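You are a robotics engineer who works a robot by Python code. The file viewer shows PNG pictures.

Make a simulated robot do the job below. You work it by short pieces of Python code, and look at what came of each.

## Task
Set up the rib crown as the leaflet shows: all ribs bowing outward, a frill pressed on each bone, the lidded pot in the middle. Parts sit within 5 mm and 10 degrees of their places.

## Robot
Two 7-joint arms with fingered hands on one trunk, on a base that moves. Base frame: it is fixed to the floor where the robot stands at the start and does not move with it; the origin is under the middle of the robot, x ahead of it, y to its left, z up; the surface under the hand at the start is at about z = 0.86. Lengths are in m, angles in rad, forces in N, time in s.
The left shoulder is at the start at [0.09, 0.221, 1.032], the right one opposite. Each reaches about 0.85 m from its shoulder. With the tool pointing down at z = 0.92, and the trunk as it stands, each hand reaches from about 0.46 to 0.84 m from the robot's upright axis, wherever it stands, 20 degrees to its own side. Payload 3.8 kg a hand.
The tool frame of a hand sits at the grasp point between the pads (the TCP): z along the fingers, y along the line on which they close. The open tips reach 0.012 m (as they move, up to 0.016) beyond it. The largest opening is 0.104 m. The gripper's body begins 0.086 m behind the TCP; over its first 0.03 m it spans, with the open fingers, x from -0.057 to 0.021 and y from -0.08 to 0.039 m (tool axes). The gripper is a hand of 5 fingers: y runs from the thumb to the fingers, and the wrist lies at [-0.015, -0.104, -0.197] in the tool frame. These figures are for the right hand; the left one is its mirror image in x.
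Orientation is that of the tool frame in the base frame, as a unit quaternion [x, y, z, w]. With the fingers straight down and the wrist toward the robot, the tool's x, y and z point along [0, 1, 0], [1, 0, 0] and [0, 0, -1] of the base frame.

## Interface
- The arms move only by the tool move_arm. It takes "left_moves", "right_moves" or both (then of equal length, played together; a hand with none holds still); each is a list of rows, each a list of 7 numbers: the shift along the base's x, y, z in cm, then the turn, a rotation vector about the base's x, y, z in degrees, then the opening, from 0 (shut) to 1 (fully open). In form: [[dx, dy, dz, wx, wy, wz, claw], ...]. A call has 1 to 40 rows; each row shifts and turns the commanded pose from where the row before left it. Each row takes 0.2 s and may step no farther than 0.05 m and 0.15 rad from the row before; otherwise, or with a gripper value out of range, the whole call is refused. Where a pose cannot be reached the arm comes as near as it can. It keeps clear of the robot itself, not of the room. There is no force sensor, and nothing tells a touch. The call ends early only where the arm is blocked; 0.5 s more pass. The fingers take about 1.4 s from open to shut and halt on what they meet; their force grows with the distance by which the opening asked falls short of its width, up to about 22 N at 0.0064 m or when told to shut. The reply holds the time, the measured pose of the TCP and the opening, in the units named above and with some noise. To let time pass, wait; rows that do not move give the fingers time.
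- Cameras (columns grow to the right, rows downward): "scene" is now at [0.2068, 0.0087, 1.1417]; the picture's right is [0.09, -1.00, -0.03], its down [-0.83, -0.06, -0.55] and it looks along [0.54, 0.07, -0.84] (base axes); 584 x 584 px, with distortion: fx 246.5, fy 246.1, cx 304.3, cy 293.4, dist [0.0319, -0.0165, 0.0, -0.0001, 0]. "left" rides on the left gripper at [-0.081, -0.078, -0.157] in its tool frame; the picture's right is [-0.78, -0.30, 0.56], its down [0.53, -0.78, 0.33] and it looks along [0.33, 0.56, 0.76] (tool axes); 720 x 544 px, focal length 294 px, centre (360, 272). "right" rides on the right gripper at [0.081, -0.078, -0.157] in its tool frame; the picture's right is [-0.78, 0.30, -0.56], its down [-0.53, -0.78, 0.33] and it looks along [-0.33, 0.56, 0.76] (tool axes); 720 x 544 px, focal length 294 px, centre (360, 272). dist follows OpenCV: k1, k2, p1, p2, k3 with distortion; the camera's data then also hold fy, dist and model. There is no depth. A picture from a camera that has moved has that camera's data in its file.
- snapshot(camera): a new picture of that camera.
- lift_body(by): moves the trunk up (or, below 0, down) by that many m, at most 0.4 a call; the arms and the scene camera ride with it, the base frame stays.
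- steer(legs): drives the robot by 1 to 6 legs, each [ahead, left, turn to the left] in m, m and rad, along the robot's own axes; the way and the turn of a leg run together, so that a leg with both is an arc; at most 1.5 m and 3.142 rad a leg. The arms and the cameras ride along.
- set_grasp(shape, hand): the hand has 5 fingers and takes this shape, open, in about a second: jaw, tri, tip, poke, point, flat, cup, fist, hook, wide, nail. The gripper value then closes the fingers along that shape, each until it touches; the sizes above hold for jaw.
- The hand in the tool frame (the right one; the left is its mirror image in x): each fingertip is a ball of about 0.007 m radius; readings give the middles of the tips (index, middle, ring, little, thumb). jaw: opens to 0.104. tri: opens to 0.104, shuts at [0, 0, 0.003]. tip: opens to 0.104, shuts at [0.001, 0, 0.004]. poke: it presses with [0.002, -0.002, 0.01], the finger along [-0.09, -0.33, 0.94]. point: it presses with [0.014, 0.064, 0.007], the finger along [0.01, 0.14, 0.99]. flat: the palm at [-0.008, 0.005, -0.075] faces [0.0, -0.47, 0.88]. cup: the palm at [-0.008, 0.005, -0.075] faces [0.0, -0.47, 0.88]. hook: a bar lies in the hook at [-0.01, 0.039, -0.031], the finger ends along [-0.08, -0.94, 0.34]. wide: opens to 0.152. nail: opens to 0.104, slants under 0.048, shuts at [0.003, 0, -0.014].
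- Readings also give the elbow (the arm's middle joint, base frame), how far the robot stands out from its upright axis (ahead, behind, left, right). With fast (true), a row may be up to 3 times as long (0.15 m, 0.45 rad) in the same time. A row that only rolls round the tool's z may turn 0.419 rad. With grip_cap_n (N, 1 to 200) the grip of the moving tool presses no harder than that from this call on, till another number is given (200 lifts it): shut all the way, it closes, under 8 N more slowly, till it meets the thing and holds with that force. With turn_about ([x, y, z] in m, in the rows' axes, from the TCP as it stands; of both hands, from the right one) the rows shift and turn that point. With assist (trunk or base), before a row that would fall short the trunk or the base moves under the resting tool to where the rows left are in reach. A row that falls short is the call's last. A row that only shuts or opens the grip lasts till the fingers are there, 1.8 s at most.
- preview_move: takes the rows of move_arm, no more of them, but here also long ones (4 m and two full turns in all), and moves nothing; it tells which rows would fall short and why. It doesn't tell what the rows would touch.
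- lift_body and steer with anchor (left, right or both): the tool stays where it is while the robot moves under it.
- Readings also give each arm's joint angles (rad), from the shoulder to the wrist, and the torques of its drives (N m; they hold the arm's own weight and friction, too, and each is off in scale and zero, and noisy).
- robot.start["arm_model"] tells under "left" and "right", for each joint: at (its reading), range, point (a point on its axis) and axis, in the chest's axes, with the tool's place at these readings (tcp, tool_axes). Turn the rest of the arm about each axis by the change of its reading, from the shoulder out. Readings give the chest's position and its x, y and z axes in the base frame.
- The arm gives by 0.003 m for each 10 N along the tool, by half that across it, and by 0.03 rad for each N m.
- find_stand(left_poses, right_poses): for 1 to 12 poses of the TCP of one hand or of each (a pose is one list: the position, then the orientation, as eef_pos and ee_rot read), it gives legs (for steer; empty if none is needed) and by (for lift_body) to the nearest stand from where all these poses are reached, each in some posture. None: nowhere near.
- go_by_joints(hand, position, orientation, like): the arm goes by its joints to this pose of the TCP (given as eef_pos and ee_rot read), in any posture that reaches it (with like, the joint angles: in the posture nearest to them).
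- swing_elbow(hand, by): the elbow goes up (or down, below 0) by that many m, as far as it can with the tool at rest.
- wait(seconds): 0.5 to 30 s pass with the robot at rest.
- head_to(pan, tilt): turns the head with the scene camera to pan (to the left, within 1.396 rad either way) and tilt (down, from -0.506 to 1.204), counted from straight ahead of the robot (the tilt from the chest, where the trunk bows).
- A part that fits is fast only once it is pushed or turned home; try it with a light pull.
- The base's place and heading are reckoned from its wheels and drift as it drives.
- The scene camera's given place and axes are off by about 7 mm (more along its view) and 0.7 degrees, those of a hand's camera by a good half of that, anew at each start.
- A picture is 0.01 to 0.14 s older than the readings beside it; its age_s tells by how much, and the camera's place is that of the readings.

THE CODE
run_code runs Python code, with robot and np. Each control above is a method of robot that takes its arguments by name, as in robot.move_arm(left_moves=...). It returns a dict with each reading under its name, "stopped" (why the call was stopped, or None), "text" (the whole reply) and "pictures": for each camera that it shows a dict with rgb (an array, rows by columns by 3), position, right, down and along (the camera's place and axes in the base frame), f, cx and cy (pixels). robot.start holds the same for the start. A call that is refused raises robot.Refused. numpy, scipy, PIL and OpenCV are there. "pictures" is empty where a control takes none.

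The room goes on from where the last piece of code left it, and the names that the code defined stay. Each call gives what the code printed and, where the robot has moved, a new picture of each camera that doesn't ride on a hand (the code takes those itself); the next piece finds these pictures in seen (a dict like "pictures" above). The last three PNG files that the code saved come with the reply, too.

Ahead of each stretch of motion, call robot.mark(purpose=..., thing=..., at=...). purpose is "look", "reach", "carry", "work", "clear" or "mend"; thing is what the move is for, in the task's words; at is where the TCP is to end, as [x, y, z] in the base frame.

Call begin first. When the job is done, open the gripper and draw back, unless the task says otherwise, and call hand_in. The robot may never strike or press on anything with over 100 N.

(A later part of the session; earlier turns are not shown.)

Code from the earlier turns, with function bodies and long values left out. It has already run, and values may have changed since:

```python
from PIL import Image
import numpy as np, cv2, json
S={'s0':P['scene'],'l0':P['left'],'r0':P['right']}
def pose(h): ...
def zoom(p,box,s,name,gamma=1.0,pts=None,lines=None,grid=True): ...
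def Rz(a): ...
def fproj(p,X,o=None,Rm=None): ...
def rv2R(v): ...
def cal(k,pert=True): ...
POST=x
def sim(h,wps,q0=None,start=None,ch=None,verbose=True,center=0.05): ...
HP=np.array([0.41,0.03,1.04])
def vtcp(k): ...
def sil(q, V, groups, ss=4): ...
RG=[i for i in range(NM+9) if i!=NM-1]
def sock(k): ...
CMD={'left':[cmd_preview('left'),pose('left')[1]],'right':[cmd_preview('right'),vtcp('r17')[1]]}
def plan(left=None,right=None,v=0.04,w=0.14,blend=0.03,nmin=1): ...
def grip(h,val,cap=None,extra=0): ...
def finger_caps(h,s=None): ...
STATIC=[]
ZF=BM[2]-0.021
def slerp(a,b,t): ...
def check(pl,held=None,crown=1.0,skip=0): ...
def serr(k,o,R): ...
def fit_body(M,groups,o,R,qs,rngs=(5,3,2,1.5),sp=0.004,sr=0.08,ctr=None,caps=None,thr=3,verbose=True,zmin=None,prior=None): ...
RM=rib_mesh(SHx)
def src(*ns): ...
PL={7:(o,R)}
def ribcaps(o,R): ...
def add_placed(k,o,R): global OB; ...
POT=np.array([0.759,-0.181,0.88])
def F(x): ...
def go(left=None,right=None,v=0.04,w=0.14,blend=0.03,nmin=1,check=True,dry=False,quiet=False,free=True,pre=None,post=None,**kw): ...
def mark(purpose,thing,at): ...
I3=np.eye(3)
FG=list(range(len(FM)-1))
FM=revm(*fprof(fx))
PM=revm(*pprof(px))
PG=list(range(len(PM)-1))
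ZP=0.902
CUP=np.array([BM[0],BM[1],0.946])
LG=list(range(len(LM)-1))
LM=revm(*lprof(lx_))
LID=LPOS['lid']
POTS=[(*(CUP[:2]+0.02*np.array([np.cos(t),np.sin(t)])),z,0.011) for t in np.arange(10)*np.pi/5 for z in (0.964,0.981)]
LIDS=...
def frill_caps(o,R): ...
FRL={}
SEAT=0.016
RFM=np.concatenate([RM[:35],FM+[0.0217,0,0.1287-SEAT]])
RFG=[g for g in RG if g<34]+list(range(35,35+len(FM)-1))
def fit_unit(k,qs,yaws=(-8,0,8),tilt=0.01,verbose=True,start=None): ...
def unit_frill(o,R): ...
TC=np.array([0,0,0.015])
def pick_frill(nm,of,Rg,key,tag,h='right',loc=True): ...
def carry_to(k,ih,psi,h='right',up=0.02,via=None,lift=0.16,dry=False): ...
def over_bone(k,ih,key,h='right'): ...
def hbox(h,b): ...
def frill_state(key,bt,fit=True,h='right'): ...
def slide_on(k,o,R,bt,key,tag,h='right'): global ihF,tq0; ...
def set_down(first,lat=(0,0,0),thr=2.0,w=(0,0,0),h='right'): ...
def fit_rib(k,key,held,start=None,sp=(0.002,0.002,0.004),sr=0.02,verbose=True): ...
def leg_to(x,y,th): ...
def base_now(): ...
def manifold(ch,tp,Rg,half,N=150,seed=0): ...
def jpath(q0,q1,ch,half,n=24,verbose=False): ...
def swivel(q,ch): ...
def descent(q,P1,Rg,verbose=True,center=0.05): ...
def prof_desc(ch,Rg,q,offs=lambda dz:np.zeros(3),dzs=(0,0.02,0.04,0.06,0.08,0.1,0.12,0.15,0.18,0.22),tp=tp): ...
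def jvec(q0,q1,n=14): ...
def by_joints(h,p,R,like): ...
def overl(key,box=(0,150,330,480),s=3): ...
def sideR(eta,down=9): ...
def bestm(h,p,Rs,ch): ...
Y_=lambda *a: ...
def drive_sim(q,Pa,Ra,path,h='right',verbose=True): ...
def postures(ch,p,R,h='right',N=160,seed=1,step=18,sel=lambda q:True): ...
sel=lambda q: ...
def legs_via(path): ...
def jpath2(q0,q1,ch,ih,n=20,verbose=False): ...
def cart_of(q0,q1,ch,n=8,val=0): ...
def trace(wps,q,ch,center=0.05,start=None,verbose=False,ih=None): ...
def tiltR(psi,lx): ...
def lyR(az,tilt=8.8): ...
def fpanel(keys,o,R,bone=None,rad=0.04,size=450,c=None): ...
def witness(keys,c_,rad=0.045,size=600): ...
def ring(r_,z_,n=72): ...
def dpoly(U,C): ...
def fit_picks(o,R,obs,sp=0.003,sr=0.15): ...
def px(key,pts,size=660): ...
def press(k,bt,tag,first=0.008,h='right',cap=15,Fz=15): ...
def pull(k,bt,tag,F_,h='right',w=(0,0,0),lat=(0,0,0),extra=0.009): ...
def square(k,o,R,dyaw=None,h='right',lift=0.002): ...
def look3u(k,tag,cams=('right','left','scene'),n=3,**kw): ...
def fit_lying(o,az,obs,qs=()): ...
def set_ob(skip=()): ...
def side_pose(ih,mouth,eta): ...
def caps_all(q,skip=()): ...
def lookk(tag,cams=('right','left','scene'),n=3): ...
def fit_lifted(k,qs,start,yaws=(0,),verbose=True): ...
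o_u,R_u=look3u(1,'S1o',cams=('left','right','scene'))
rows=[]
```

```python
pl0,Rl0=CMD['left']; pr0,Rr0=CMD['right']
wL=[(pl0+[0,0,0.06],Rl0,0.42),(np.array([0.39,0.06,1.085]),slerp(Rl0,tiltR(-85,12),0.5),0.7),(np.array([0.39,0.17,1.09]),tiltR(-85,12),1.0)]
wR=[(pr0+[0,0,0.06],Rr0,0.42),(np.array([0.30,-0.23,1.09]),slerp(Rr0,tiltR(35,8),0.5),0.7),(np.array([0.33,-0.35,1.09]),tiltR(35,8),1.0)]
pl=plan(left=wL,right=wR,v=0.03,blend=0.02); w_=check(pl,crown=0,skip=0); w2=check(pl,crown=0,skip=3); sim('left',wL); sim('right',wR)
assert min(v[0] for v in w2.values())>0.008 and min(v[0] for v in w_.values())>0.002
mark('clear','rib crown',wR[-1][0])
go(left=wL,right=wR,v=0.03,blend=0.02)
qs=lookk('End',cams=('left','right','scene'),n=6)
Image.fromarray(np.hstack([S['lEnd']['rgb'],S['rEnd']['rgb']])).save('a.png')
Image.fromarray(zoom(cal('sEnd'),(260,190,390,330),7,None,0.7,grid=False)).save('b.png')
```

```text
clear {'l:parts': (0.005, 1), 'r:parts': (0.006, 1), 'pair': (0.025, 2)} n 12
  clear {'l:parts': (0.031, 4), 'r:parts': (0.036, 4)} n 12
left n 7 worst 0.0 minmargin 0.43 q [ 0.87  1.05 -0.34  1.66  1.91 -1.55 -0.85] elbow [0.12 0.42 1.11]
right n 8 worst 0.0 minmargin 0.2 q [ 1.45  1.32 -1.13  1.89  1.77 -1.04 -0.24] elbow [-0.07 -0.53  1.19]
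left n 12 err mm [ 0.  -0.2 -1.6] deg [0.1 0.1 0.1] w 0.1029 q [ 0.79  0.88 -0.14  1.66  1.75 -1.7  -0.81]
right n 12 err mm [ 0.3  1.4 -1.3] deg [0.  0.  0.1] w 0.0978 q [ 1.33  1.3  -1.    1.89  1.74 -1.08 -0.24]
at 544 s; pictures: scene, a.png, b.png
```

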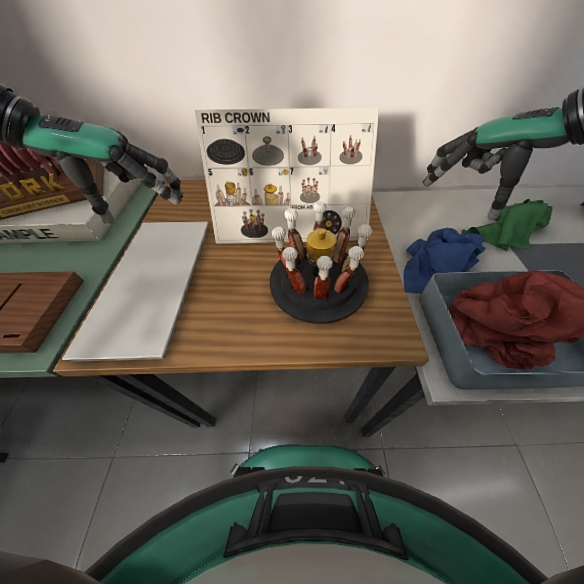

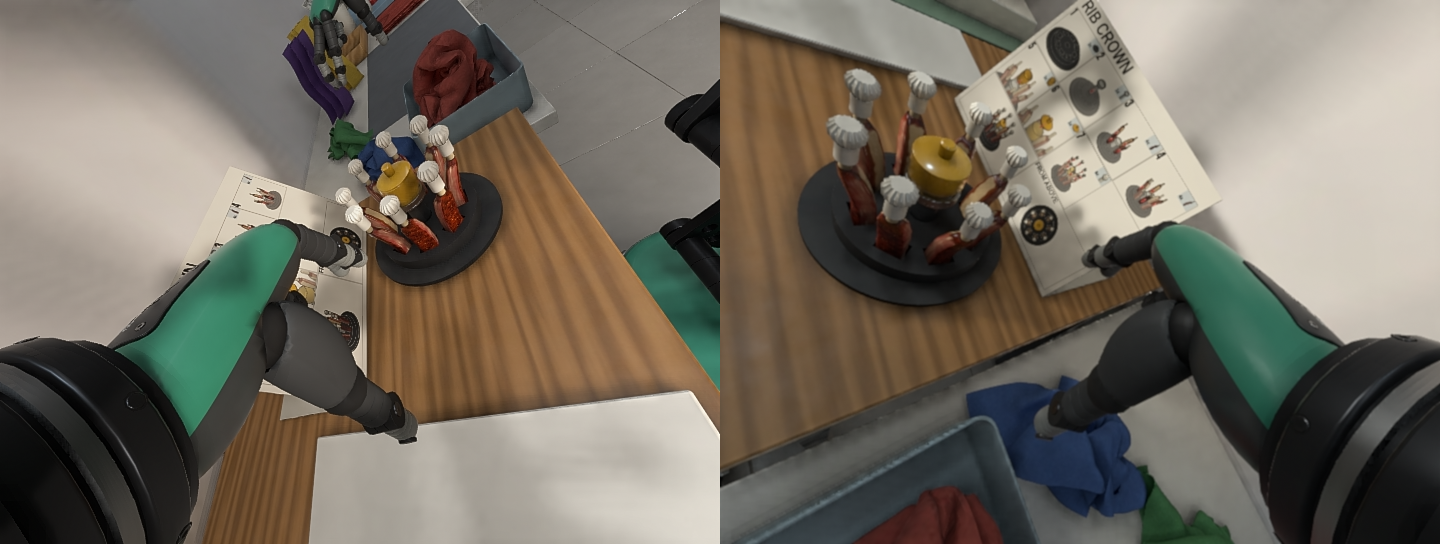

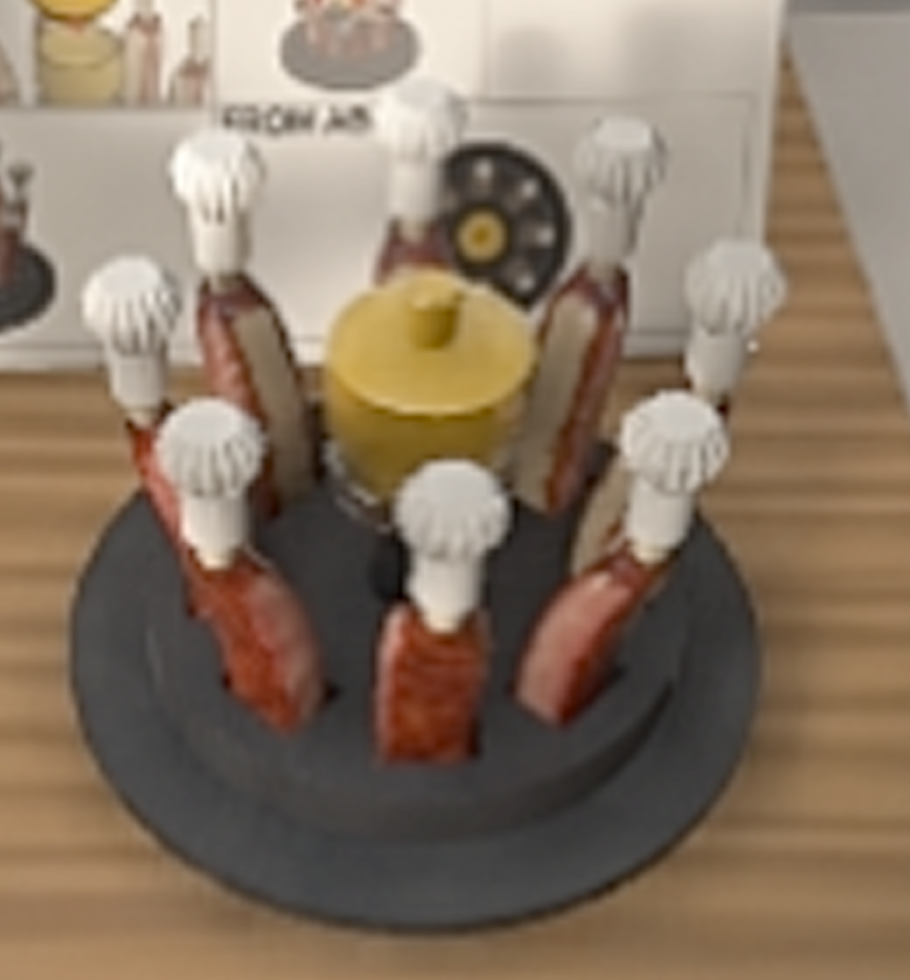

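```python
FIN={}
for k in range(8):
    o_u,R_u=fit_unit(k,qs,tilt=0.03,yaws=(-6,0,6)); FIN[k]=(o_u,R_u); so,Rs_=sock(k)
    nom=so+Rs_@[0.0217,0,-0.0239+0.1287-SEAT]; cp=[c for j in PL if j!=k for c in ribcaps(*PL[j])]+[c for j in FRL if j!=k for c in frill_caps(*FRL[j])]
    of_,Rf_=fit_body(FM,FG,*unit_frill(o_u,R_u),qs,sp=0.002,sr=np.array([0.03,0.03,0.001]),ctr=TC,rngs=(3,2,1.5),caps=cp,verbose=False)
    print('     frill mouth vs nominal (r,t,u) mm',(Rs_.T@(of_-nom)*1000).round(1),'tilt',np.degrees(np.arccos(Rf_[2,2])).round(1))
cp=[c for j in PL for c in ribcaps(*PL[j])]+[c for j in FRL for c in frill_caps(*FRL[j])]
print(type(POT),type(LID),CUP,np.shape(PM),np.shape(LM),PM[...,2].max(),LM[...,2].min(),LM[...,2].max())
op,Rp=fit_body(PM,PG,CUP,I3,qs,sp=0.003,sr=np.array([0.04,0.04,0.001]),caps=cp,zmin=CUP[2]+0.008); print('pot',((op-CUP)*1000).round(1),np.degrees(Rp[:2,2]).round(1))
print(LID)
ims=[]
for q in qs:
    uv=fproj(q,CUP); hw=int(0.125*q['f']/((CUP-q['position'])@q['along'])); x0,y0=int(uv[0]-hw),int(uv[1]-hw); L_=[]
    for k in FIN: L_+=sil(q,RFM@FIN[k][1].T+FIN[k][0],RFG)[3]
    ims.append(cv2.resize(zoom(q,(x0,y0,x0+2*hw,y0+2*hw),500/(2*hw),None,0.7,grid=False,lines=L_),(500,500)))
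Image.fromarray(np.hstack(ims)).save('a.png')
Image.fromarray(zoom(cal('r0'),(0,0,460,440),2.4,None,0.8,grid=False)).save('b.png')
```

```text
0  in socket frame mm (r,t,u) [ -0.9   1.2 -23.9] rot deg [-1.5 -0.7 -8.3]
     frill mouth vs nominal (r,t,u) mm [-2.2  0.5 -1.5] tilt 0.4
1  in socket frame mm (r,t,u) [ -1.    1.4 -25.1] rot deg [-0.1 -0.7 -2. ]
     frill mouth vs nominal (r,t,u) mm [-2.6  0.7 -1.4] tilt 0.6
2  in socket frame mm (r,t,u) [  1.1  -1.7 -24.9] rot deg [-0.9 -0.8 -6.7]
     frill mouth vs nominal (r,t,u) mm [-0.5 -2.3 -0.9] tilt 0.9
3  in socket frame mm (r,t,u) [ -0.4  -2.3 -25.2] rot deg [-0.8 -0.9 -1.5]
     frill mouth vs nominal (r,t,u) mm [-2.8 -0.8 -1.1] tilt 0.1
4  in socket frame mm (r,t,u) [ -2.2  -3.1 -24.6] rot deg [0.9 0.  9.3]
     frill mouth vs nominal (r,t,u) mm [-1.8 -1.2 -0.9] tilt 1.6
5  in socket frame mm (r,t,u) [ -1.1  -0.4 -24.6] rot deg [-0.8 -0.2 -0.4]
     frill mouth vs nominal (r,t,u) mm [-1.2  1.2 -1.2] tilt 1.3
6  in socket frame mm (r,t,u) [  0.8  -0.3 -24.7] rot deg [ 0.7 -0.9  4.7]
     frill mouth vs nominal (r,t,u) mm [-1.7  0.1 -1. ] tilt 1.7
7  in socket frame mm (r,t,u) [ -1.2  -0.1 -24.9] rot deg [-0.1 -0.7 -3.7]
     frill mouth vs nominal (r,t,u) mm [-2.7 -1.3 -1. ] tilt 0.8
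<class 'numpy.ndarray'> <class 'numpy.ndarray'> [ 0.37116288 -0.12713967  0.946     ] (6, 28, 3) (7, 28, 3) 0.0435 0.007046645755598671 0.027
  shift mm [-0.7  0.   4.9] rot deg [-0.1 -0.5  0. ] [(18, 0.31), (23, 0.2), (28, 0.45)]
pot [-0.6 -0.   4.9] [-0.5  0.1]
[0.26949704 0.07669322 0.86      ]
at 544 s; pictures: a.png, b.png
```

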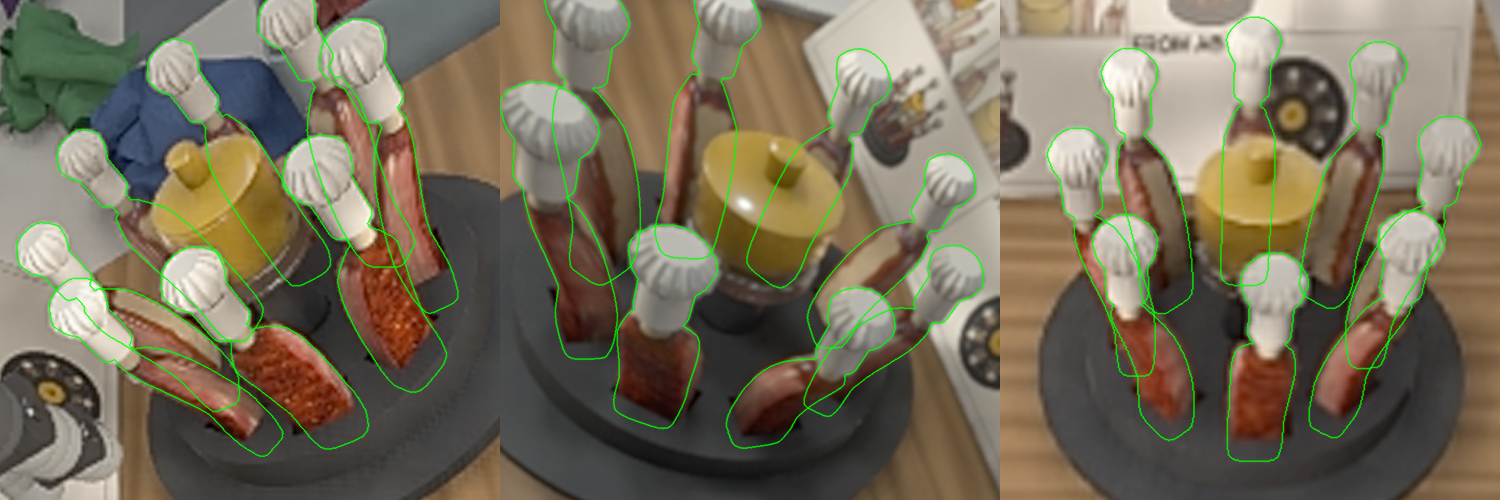

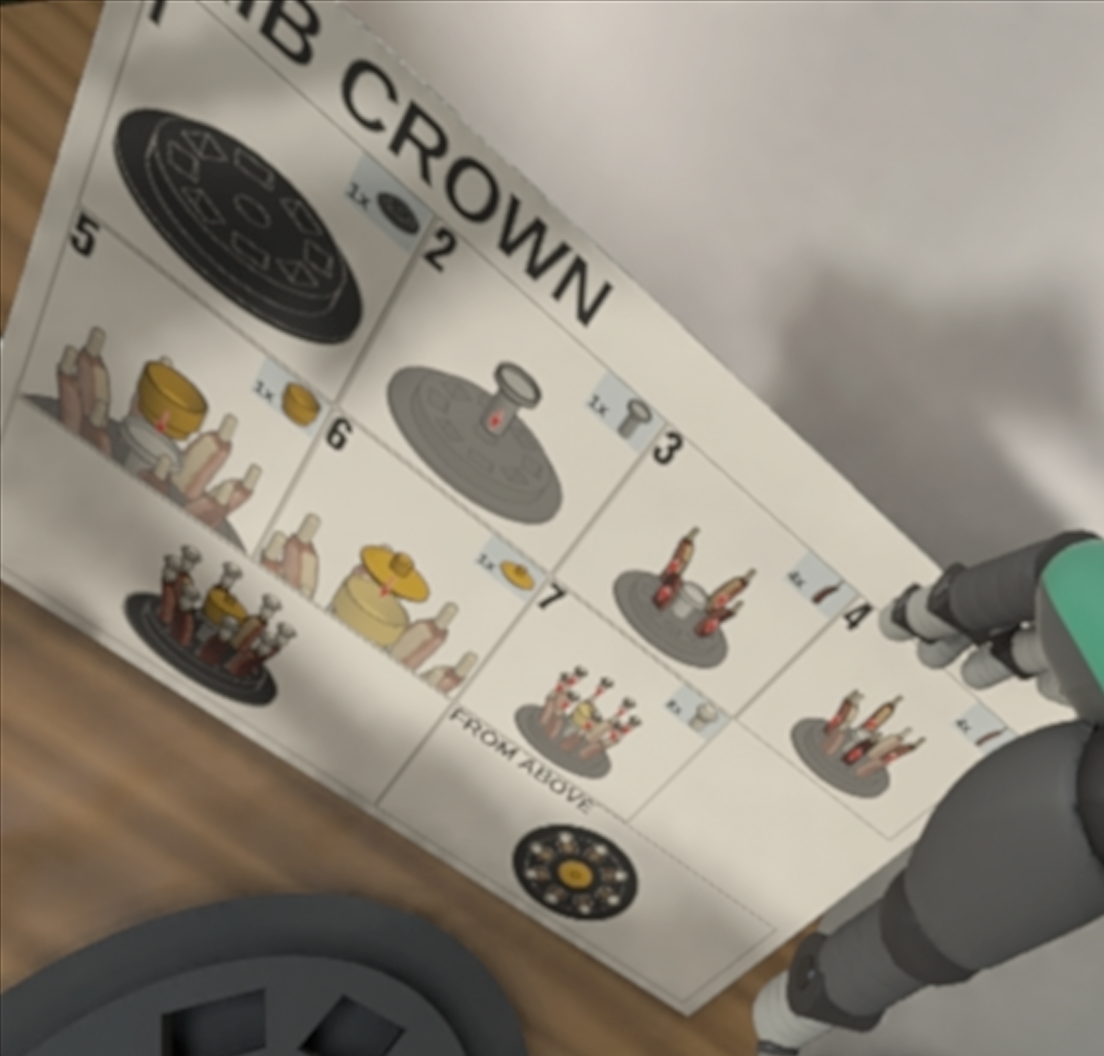

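```python
import io, contextlib
buf=io.StringIO()
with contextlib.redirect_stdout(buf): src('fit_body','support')
code=buf.getvalue(); print(code[code.index('def support'):])
order=list(S); 
def since(key): return [k_ for k_ in order[order.index(key):] if S[k_]['stand']==6]
print(since('lT0i'))
```

```text
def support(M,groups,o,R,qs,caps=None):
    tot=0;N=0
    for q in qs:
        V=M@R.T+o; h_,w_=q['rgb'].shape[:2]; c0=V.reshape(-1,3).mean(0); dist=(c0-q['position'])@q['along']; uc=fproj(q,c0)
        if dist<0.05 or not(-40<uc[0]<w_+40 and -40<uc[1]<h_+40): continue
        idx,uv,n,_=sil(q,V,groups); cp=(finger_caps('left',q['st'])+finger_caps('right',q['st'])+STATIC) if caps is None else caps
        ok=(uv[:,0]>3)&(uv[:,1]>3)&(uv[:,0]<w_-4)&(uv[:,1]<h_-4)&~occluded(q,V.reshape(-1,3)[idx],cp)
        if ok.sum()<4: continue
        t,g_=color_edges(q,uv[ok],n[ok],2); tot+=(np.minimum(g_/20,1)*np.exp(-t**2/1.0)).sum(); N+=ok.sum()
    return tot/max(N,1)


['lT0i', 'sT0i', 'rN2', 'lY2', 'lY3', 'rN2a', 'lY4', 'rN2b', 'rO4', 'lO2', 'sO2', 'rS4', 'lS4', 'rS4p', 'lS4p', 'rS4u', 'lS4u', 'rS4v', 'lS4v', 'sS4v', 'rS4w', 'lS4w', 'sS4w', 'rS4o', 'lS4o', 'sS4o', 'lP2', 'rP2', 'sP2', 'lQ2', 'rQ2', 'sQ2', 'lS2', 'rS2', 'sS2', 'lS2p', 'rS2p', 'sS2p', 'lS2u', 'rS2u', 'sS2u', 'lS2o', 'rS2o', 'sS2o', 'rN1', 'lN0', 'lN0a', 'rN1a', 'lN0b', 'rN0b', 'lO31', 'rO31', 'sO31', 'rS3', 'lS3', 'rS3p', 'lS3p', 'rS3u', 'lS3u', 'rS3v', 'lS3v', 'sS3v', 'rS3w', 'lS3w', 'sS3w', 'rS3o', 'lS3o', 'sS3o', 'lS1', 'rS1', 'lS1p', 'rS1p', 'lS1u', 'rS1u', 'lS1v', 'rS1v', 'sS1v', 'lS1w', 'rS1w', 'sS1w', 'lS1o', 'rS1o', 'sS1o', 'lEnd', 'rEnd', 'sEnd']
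at 544 s; pictures: none, as the robot has not moved
```

```python
exec(code.replace("if caps is None else caps","if caps is None else (caps(q) if callable(caps) else caps)").replace("def fit_body","def fit_bodyM").replace("def support","def supportM"))
def joint(k,keys,yaws=(-8,0,8)):
    qs_=[cal(x) for x in keys]; so,Rs_=sock(k)
    base=STATIC[:11]+[c for j in PL if j!=k for c in ribcaps(*PL[j])]+[c for j in FRL if j!=k for c in frill_caps(*FRL[j])]+[(CUP+[0,0,0.02],CUP+[0,0,0.03],0.033)]
    CC={id(q):finger_caps('left',q['st'])+finger_caps('right',q['st'])+base for q in qs_}; cp=lambda q:CC[id(q)]; out=[]
    for yaw in yaws:
        oo,RR=fit_bodyM(RFM,RFG,so+[0,0,-0.0239],rv2R(-0.008*Rs_[:,1])@Rs_@Rz(yaw).as_matrix(),qs_,sp=np.array([0.003,0.003,0.0001]),sr=np.array([0.004,0.004,0.15]),ctr=[0,0,0],zmin=0.896,caps=cp,verbose=False)
        e,a=serr(k,oo,RR); out.append((supportM(RFM,RFG,oo,RR,qs_,cp),e.round(1),a.round(1)))
    print(k,' | '.join('%.2f %s %s'%o for o in out))
joint(0,['rT0i','lT0i','sT0i','lO2','lS2o','rS2o','lN0','rN1']); joint(0,['lS1o','rS1o','rS3o','lEnd','rEnd','sEnd'])
joint(4,['rS4o','sS4o','rS2o','sS2o','lS2o']); joint(4,['rS3o','lS3o','lS1o','rEnd','sEnd','lEnd'])
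joint(2,['lS2o','rS2o','lN0','lN0a','rN1']); joint(2,['rS3o','lS3o','lS1o','rEnd','sEnd','lEnd'])
Image.fromarray(np.vstack([np.hstack([witness([k_],PL[k][0]+[0,0,0.075],rad=0.065,size=450) for k_ in keys]) for k,keys in ((0,('sO2','sS2o','sEnd')),(4,('sS4o','sS2o','sEnd')))])).save('a.png')
```

```text
0 0.43 [  0.5   0.1 -24.9] [-0.4 -1.1  0. ] | 0.47 [  0.2   0.4 -24.5] [-0.1 -1.1  2.8] | 0.47 [  0.    0.5 -24.6] [ 0.1 -1.   3.2]
0 0.51 [ -1.2   2.4 -23.9] [-0.  -0.5 -3.1] | 0.50 [ -1.1   2.3 -23.9] [-0.1 -0.4 -3.1] | 0.51 [ -1.2   2.3 -23.9] [-0.1 -0.4 -3. ]
4 0.41 [ -0.4  -2.2 -23.9] [ 0.1 -0.4 -0.7] | 0.40 [ -0.3  -2.3 -23.9] [ 0.  -0.4 -0.6] | 0.41 [ -0.4  -2.2 -23.9] [-0.  -0.4 -1. ]
4 0.52 [ -1.   -1.  -24.7] [ 0.3 -0.5  0.8] | 0.53 [ -1.2  -1.1 -24.6] [ 0.5 -0.4  2. ] | 0.53 [ -1.2  -1.1 -24.7] [ 0.5 -0.5  1.7]
2 0.44 [  0.7  -0.4 -24.8] [-0.  -0.6 -4.2] | 0.44 [  1.4  -0.7 -24.9] [ 0.4 -0.9 -0.9] | 0.44 [  1.6  -0.6 -24.9] [ 0.5 -0.9 -1.1]
2 0.53 [ -0.   -0.8 -24.9] [-0.5 -0.3 -6.1] | 0.53 [ -0.   -0.6 -24.9] [-0.5 -0.3 -6.1] | 0.53 [  0.2  -0.7 -24.9] [-0.4 -0.4 -5.3]
at 544 s; pictures: a.png
```

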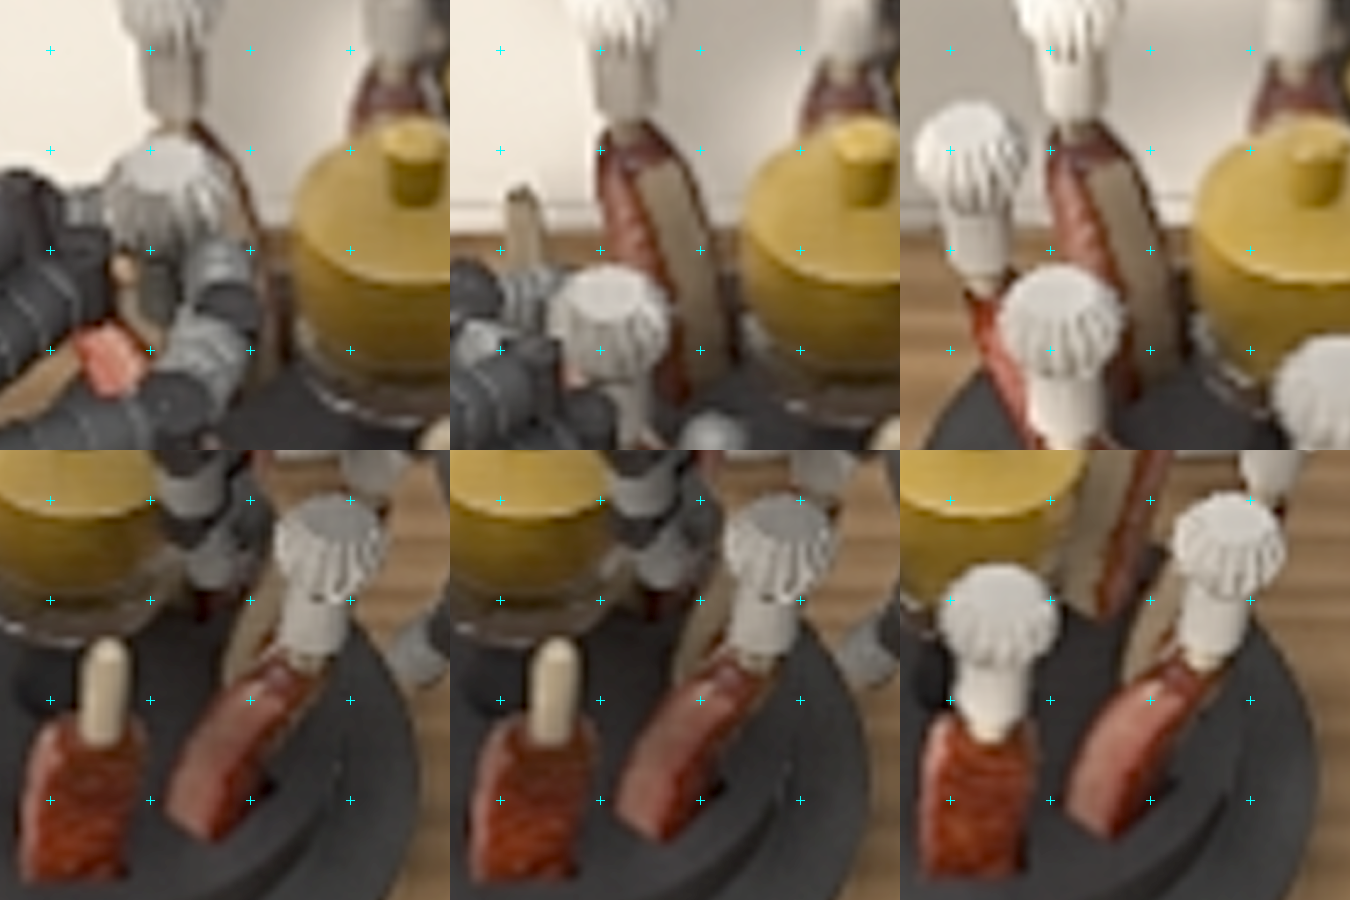

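```python
late=['lS1o','rS1o','lEnd','rEnd','sEnd']
joint(1,late); joint(3,late+['rS3o','lS3o']); joint(5,late+['s_u7','l_u7','rS5o']); joint(6,late+['s_u7','s_u6','r_B17']); joint(7,late+['s_u7','lY1','r_A9','rT0i'])
keys=['lEnd','rEnd','sEnd','lS2o','s_u7']; qs_=[cal(x) for x in keys]
base=[c for j in PL for c in ribcaps(*PL[j])]+[c for j in FRL for c in frill_caps(*FRL[j])]; CC={id(q):finger_caps('left',q['st'])+finger_caps('right',q['st'])+base for q in qs_}; cp=lambda q:CC[id(q)]
print(PM[:,0,[0,2]].round(4).tolist(),LM[:,0,[0,2]].round(4).tolist(),POTS,LIDS)
ol,Rl=fit_bodyM(LM,LG,CUP+[0,0,0.0435+0.004-0.007],I3,qs_,sp=0.003,sr=np.array([0.05,0.05,0.001]),caps=cp); print('lid',((ol-CUP)*1000).round(1),np.degrees(Rl[:2,2]).round(1))
ims=[]
for q in qs_[:2]+qs_[3:4]:
    c_=CUP+[0,0,0.025]; uv=fproj(q,c_); hw=int(0.06*q['f']/((c_-q['position'])@q['along'])); x0,y0=int(uv[0]-hw),int(uv[1]-hw)
    ims.append(cv2.resize(zoom(q,(x0,y0,x0+2*hw,y0+2*hw),500/(2*hw),None,0.7,grid=False,lines=sil(q,LM@Rl.T+ol,LG)[3]),(500,500)))
Image.fromarray(np.hstack(ims)).save('a.png')
```

```text
1 0.58 [ -1.3   1.4 -25.1] [ 0.2 -0.5 -0.3] | 0.58 [ -1.3   1.3 -25. ] [ 0.1 -0.5 -0.3] | 0.59 [ -1.3   1.3 -25.1] [ 0.1 -0.5 -0.1]
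3 0.51 [ -0.9  -2.2 -25. ] [-0.9 -0.8 -2.3] | 0.51 [ -1.  -2. -25.] [-0.8 -0.7 -2. ] | 0.51 [ -1.   -1.9 -25. ] [-0.6 -0.7 -0.9]
5 0.58 [ -0.7  -1.4 -24.9] [-0.8 -0.4  2.2] | 0.58 [ -0.7  -1.4 -24.9] [-0.7 -0.4  2.5] | 0.58 [ -0.7  -1.3 -24.9] [-0.7 -0.4  2.5]
6 0.43 [ -0.1  -1.1 -24.6] [-0.1 -0.4  1.8] | 0.44 [ -0.   -1.1 -24.6] [-0.1 -0.4  1.9] | 0.44 [ -0.   -1.2 -24.6] [-0.1 -0.4  2. ]
7 0.46 [ -2.3  -0.8 -24.5] [-0.5 -0.3 -5.5] | 0.46 [ -2.2  -0.9 -24.6] [-0.4 -0.4 -4.7] | 0.48 [ -2.2  -0.9 -24.7] [-0.4 -0.4 -4.4]
[[0.02, 0.0], [0.0226, 0.006], [0.0252, 0.012], [0.0285, 0.021], [0.0292, 0.031], [0.0293, 0.0435]] [[0.03, 0.007], [0.03, 0.0074], [0.0202, 0.011], [0.007, 0.0125], [0.0065, 0.0126], [0.007, 0.024], [0.0055, 0.027]] [(np.float64(0.3911628807004233), np.float64(-0.12713966650997013), 0.964, 0.011), (np.float64(0.3911628807004233), np.float64(-0.12713966650997013), 0.981, 0.011), (np.float64(0.38734322058792225), np.float64(-0.11538396146412067), 0.964, 0.011), (np.float64(0.38734322058792225), np.float64(-0.11538396146412067), 0.981, 0.011), (np.float64(0.37734322058792225), np.float64(-0.10811853618406705), 0.964, 0.011), (np.float64(0.37734322058792225), np.float64(-0.10811853618406705), 0.981, 0.011), (np.float64(0.36498254081292436), np.float64(-0.10811853618406705), 0.964, 0.011), (np.float64(0.36498254081292436), np.float64(-0.10811853618406705), 0.981, 0.011), (np.float64(0.35498254081292435), np.float64(-0.11538396146412067), 0.964, 0.011), (np.float64(0.35498254081292435), np.float64(-0.11538396146412067), 0.981, 0.011), (np.float64(0.3511628807004233), np.float64(-0.12713966650997013), 0.964, 0.011), (np.float64(0.3511628807004233), np.float64(-0.12713966650997013), 0.981, 0.011), (np.float64(0.35498254081292435), np.float64(-0.1388953715558196),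 0.964, 0.011), (np.float64(0.35498254081292435), np.float64(-0.1388953715558196), 0.981, 0.011), (np.float64(0.36498254081292436), np.float64(-0.1461607968358732), 0.964, 0.011), (np.float64(0.36498254081292436), np.float64(-0.1461607968358732), 0.981, 0.011), (np.float64(0.37734322058792225), np.float64(-0.1461607968358732), 0.964, 0.011), (np.float64(0.37734322058792225), np.float64(-0.1461607968358732), 0.981, 0.011), (np.float64(0.38734322058792225), np.float64(-0.1388953715558196), 0.964, 0.011), (np.float64(0.38734322058792225), np.float64(-0.1388953715558196), 0.981, 0.011)] [(np.float64(0.3941628807004233), np.float64(-0.12713966650997013), 0.992, 0.008), (np.float64(0.3910814649874654), np.float64(-0.11563966650997014), 0.992, 0.008), (np.float64(0.3826628807004233), np.float64(-0.10722108222292805), 0.992, 0.008), (np.float64(0.3711628807004233), np.float64(-0.10413966650997014), 0.992, 0.008), (np.float64(0.3596628807004233), np.float64(-0.10722108222292805), 0.992, 0.008), (np.float64(0.35124429641338123), np.float64(-0.11563966650997014), 0.992, 0.008), (np.float64(0.3481628807004233), np.float64(-0.12713966650997013), 0.992, 0.008), (np.float64(0.35124429641338123), np.float64(-0.13863966650997012), 0.992, 0.008), (np.float64(0.3596628807004233), np.float64(-0.1470582507970122), 0.992, 0.008), (np.float64(0.3711628807004233), np.float64(-0.15013966650997013), 0.992, 0.008), (np.float64(0.3826628807004233), np.float64(-0.14705825079701224), 0.992, 0.008), (np.float64(0.3910814649874654), np.float64(-0.13863966650997014), 0.992, 0.008), (np.float64(0.3711628807004233), np.float64(-0.12713966650997013), 1.005, 0.009)]
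  shift mm [-0.4  0.1  0.2] rot deg [-1.   0.8  0. ] [(33, 0.46), (35, 0.4), (33, 0.3), (10, 0.3), (31, 0.33)]
lid [-0.6 -0.1 40.7] [0.8 1. ]
at 544 s; pictures: a.png
```

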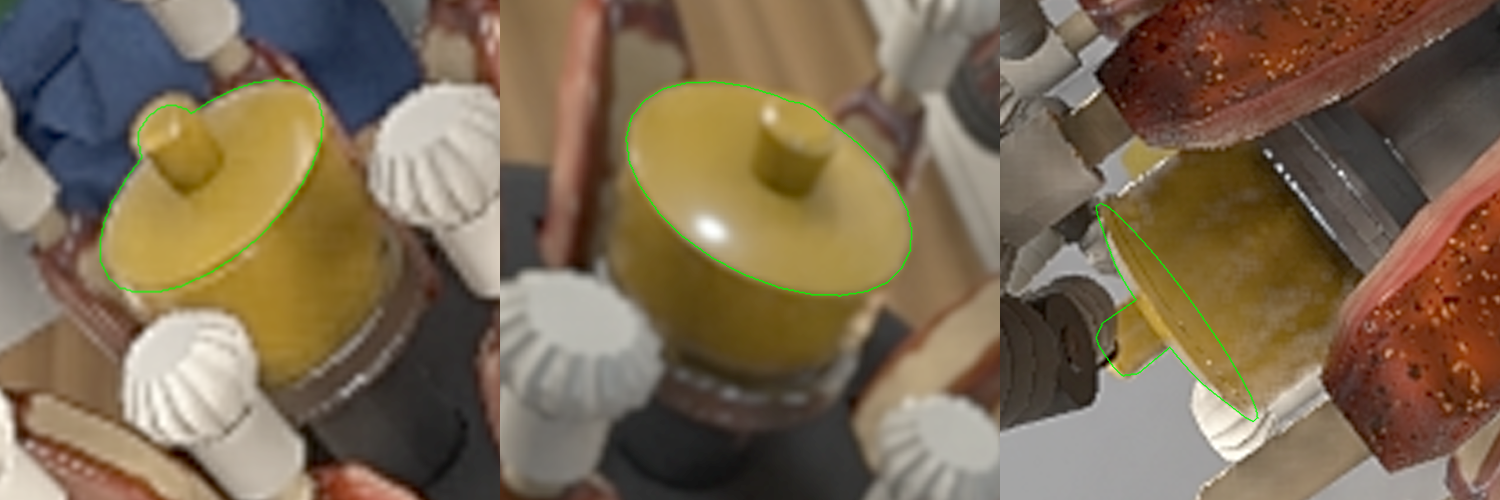

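```python
print(POST,HP if np.size(HP)<12 else '',ZP,ZF); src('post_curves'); print([(np.round(a,4).tolist(),np.round(b,4).tolist(),r_) for a,b,r_ in STATIC[:3]])
ims=[]
for key in ('lS2o','lO2','rEnd'):
    q=cal(key); c_=CUP+[0,0,0.005]; uv=fproj(q,c_); hw=int(0.05*q['f']/((c_-q['position'])@q['along'])); x0,y0=int(uv[0]-hw),int(uv[1]-hw)
    L_=sil(q,PM+CUP+[0,0,0.0042],PG)[3]+[(fproj(q,ring(0.02,0.0042)+CUP),(255,0,255))]
    ims.append(cv2.resize(zoom(q,(x0,y0,x0+2*hw,y0+2*hw),500/(2*hw),None,0.55,grid=False,lines=L_),(500,500)))
Image.fromarray(np.hstack(ims)).save('a.png')
```

```text
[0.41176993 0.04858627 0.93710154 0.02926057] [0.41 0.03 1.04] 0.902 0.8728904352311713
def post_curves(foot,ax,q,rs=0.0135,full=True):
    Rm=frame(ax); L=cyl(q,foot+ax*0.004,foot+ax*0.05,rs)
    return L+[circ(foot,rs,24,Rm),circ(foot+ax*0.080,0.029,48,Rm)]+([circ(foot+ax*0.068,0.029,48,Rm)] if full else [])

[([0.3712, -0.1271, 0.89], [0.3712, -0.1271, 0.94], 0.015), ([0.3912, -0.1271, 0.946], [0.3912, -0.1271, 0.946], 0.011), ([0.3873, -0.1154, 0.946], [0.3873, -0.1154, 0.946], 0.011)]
at 544 s; pictures: a.png
```

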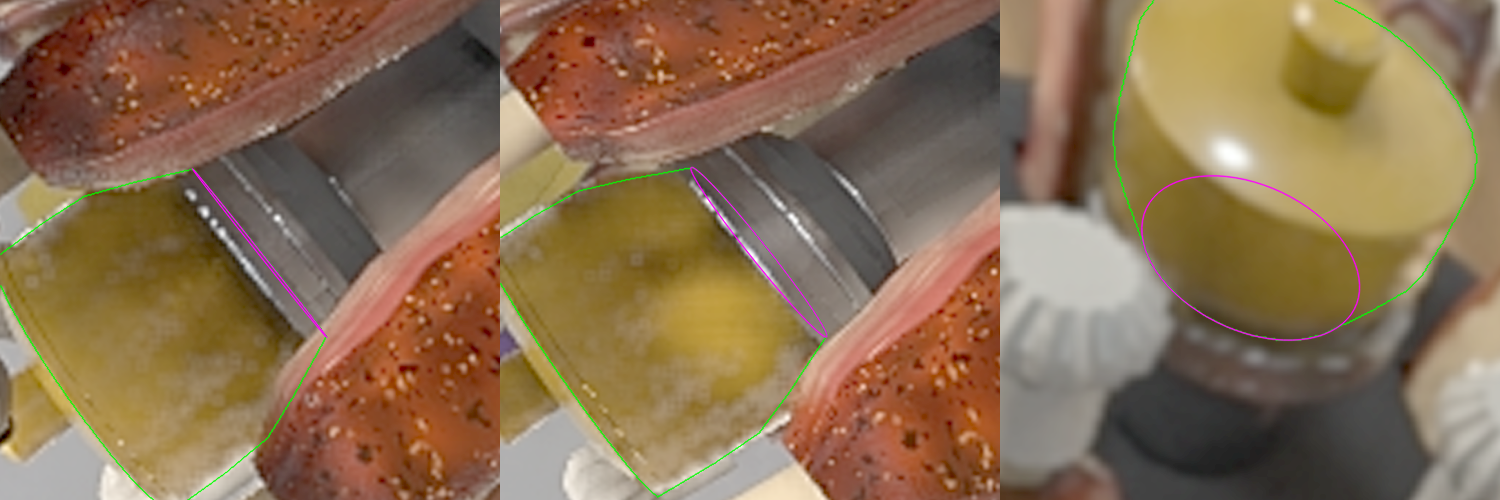

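Request:
hand_in()

```text
Handed in.
```

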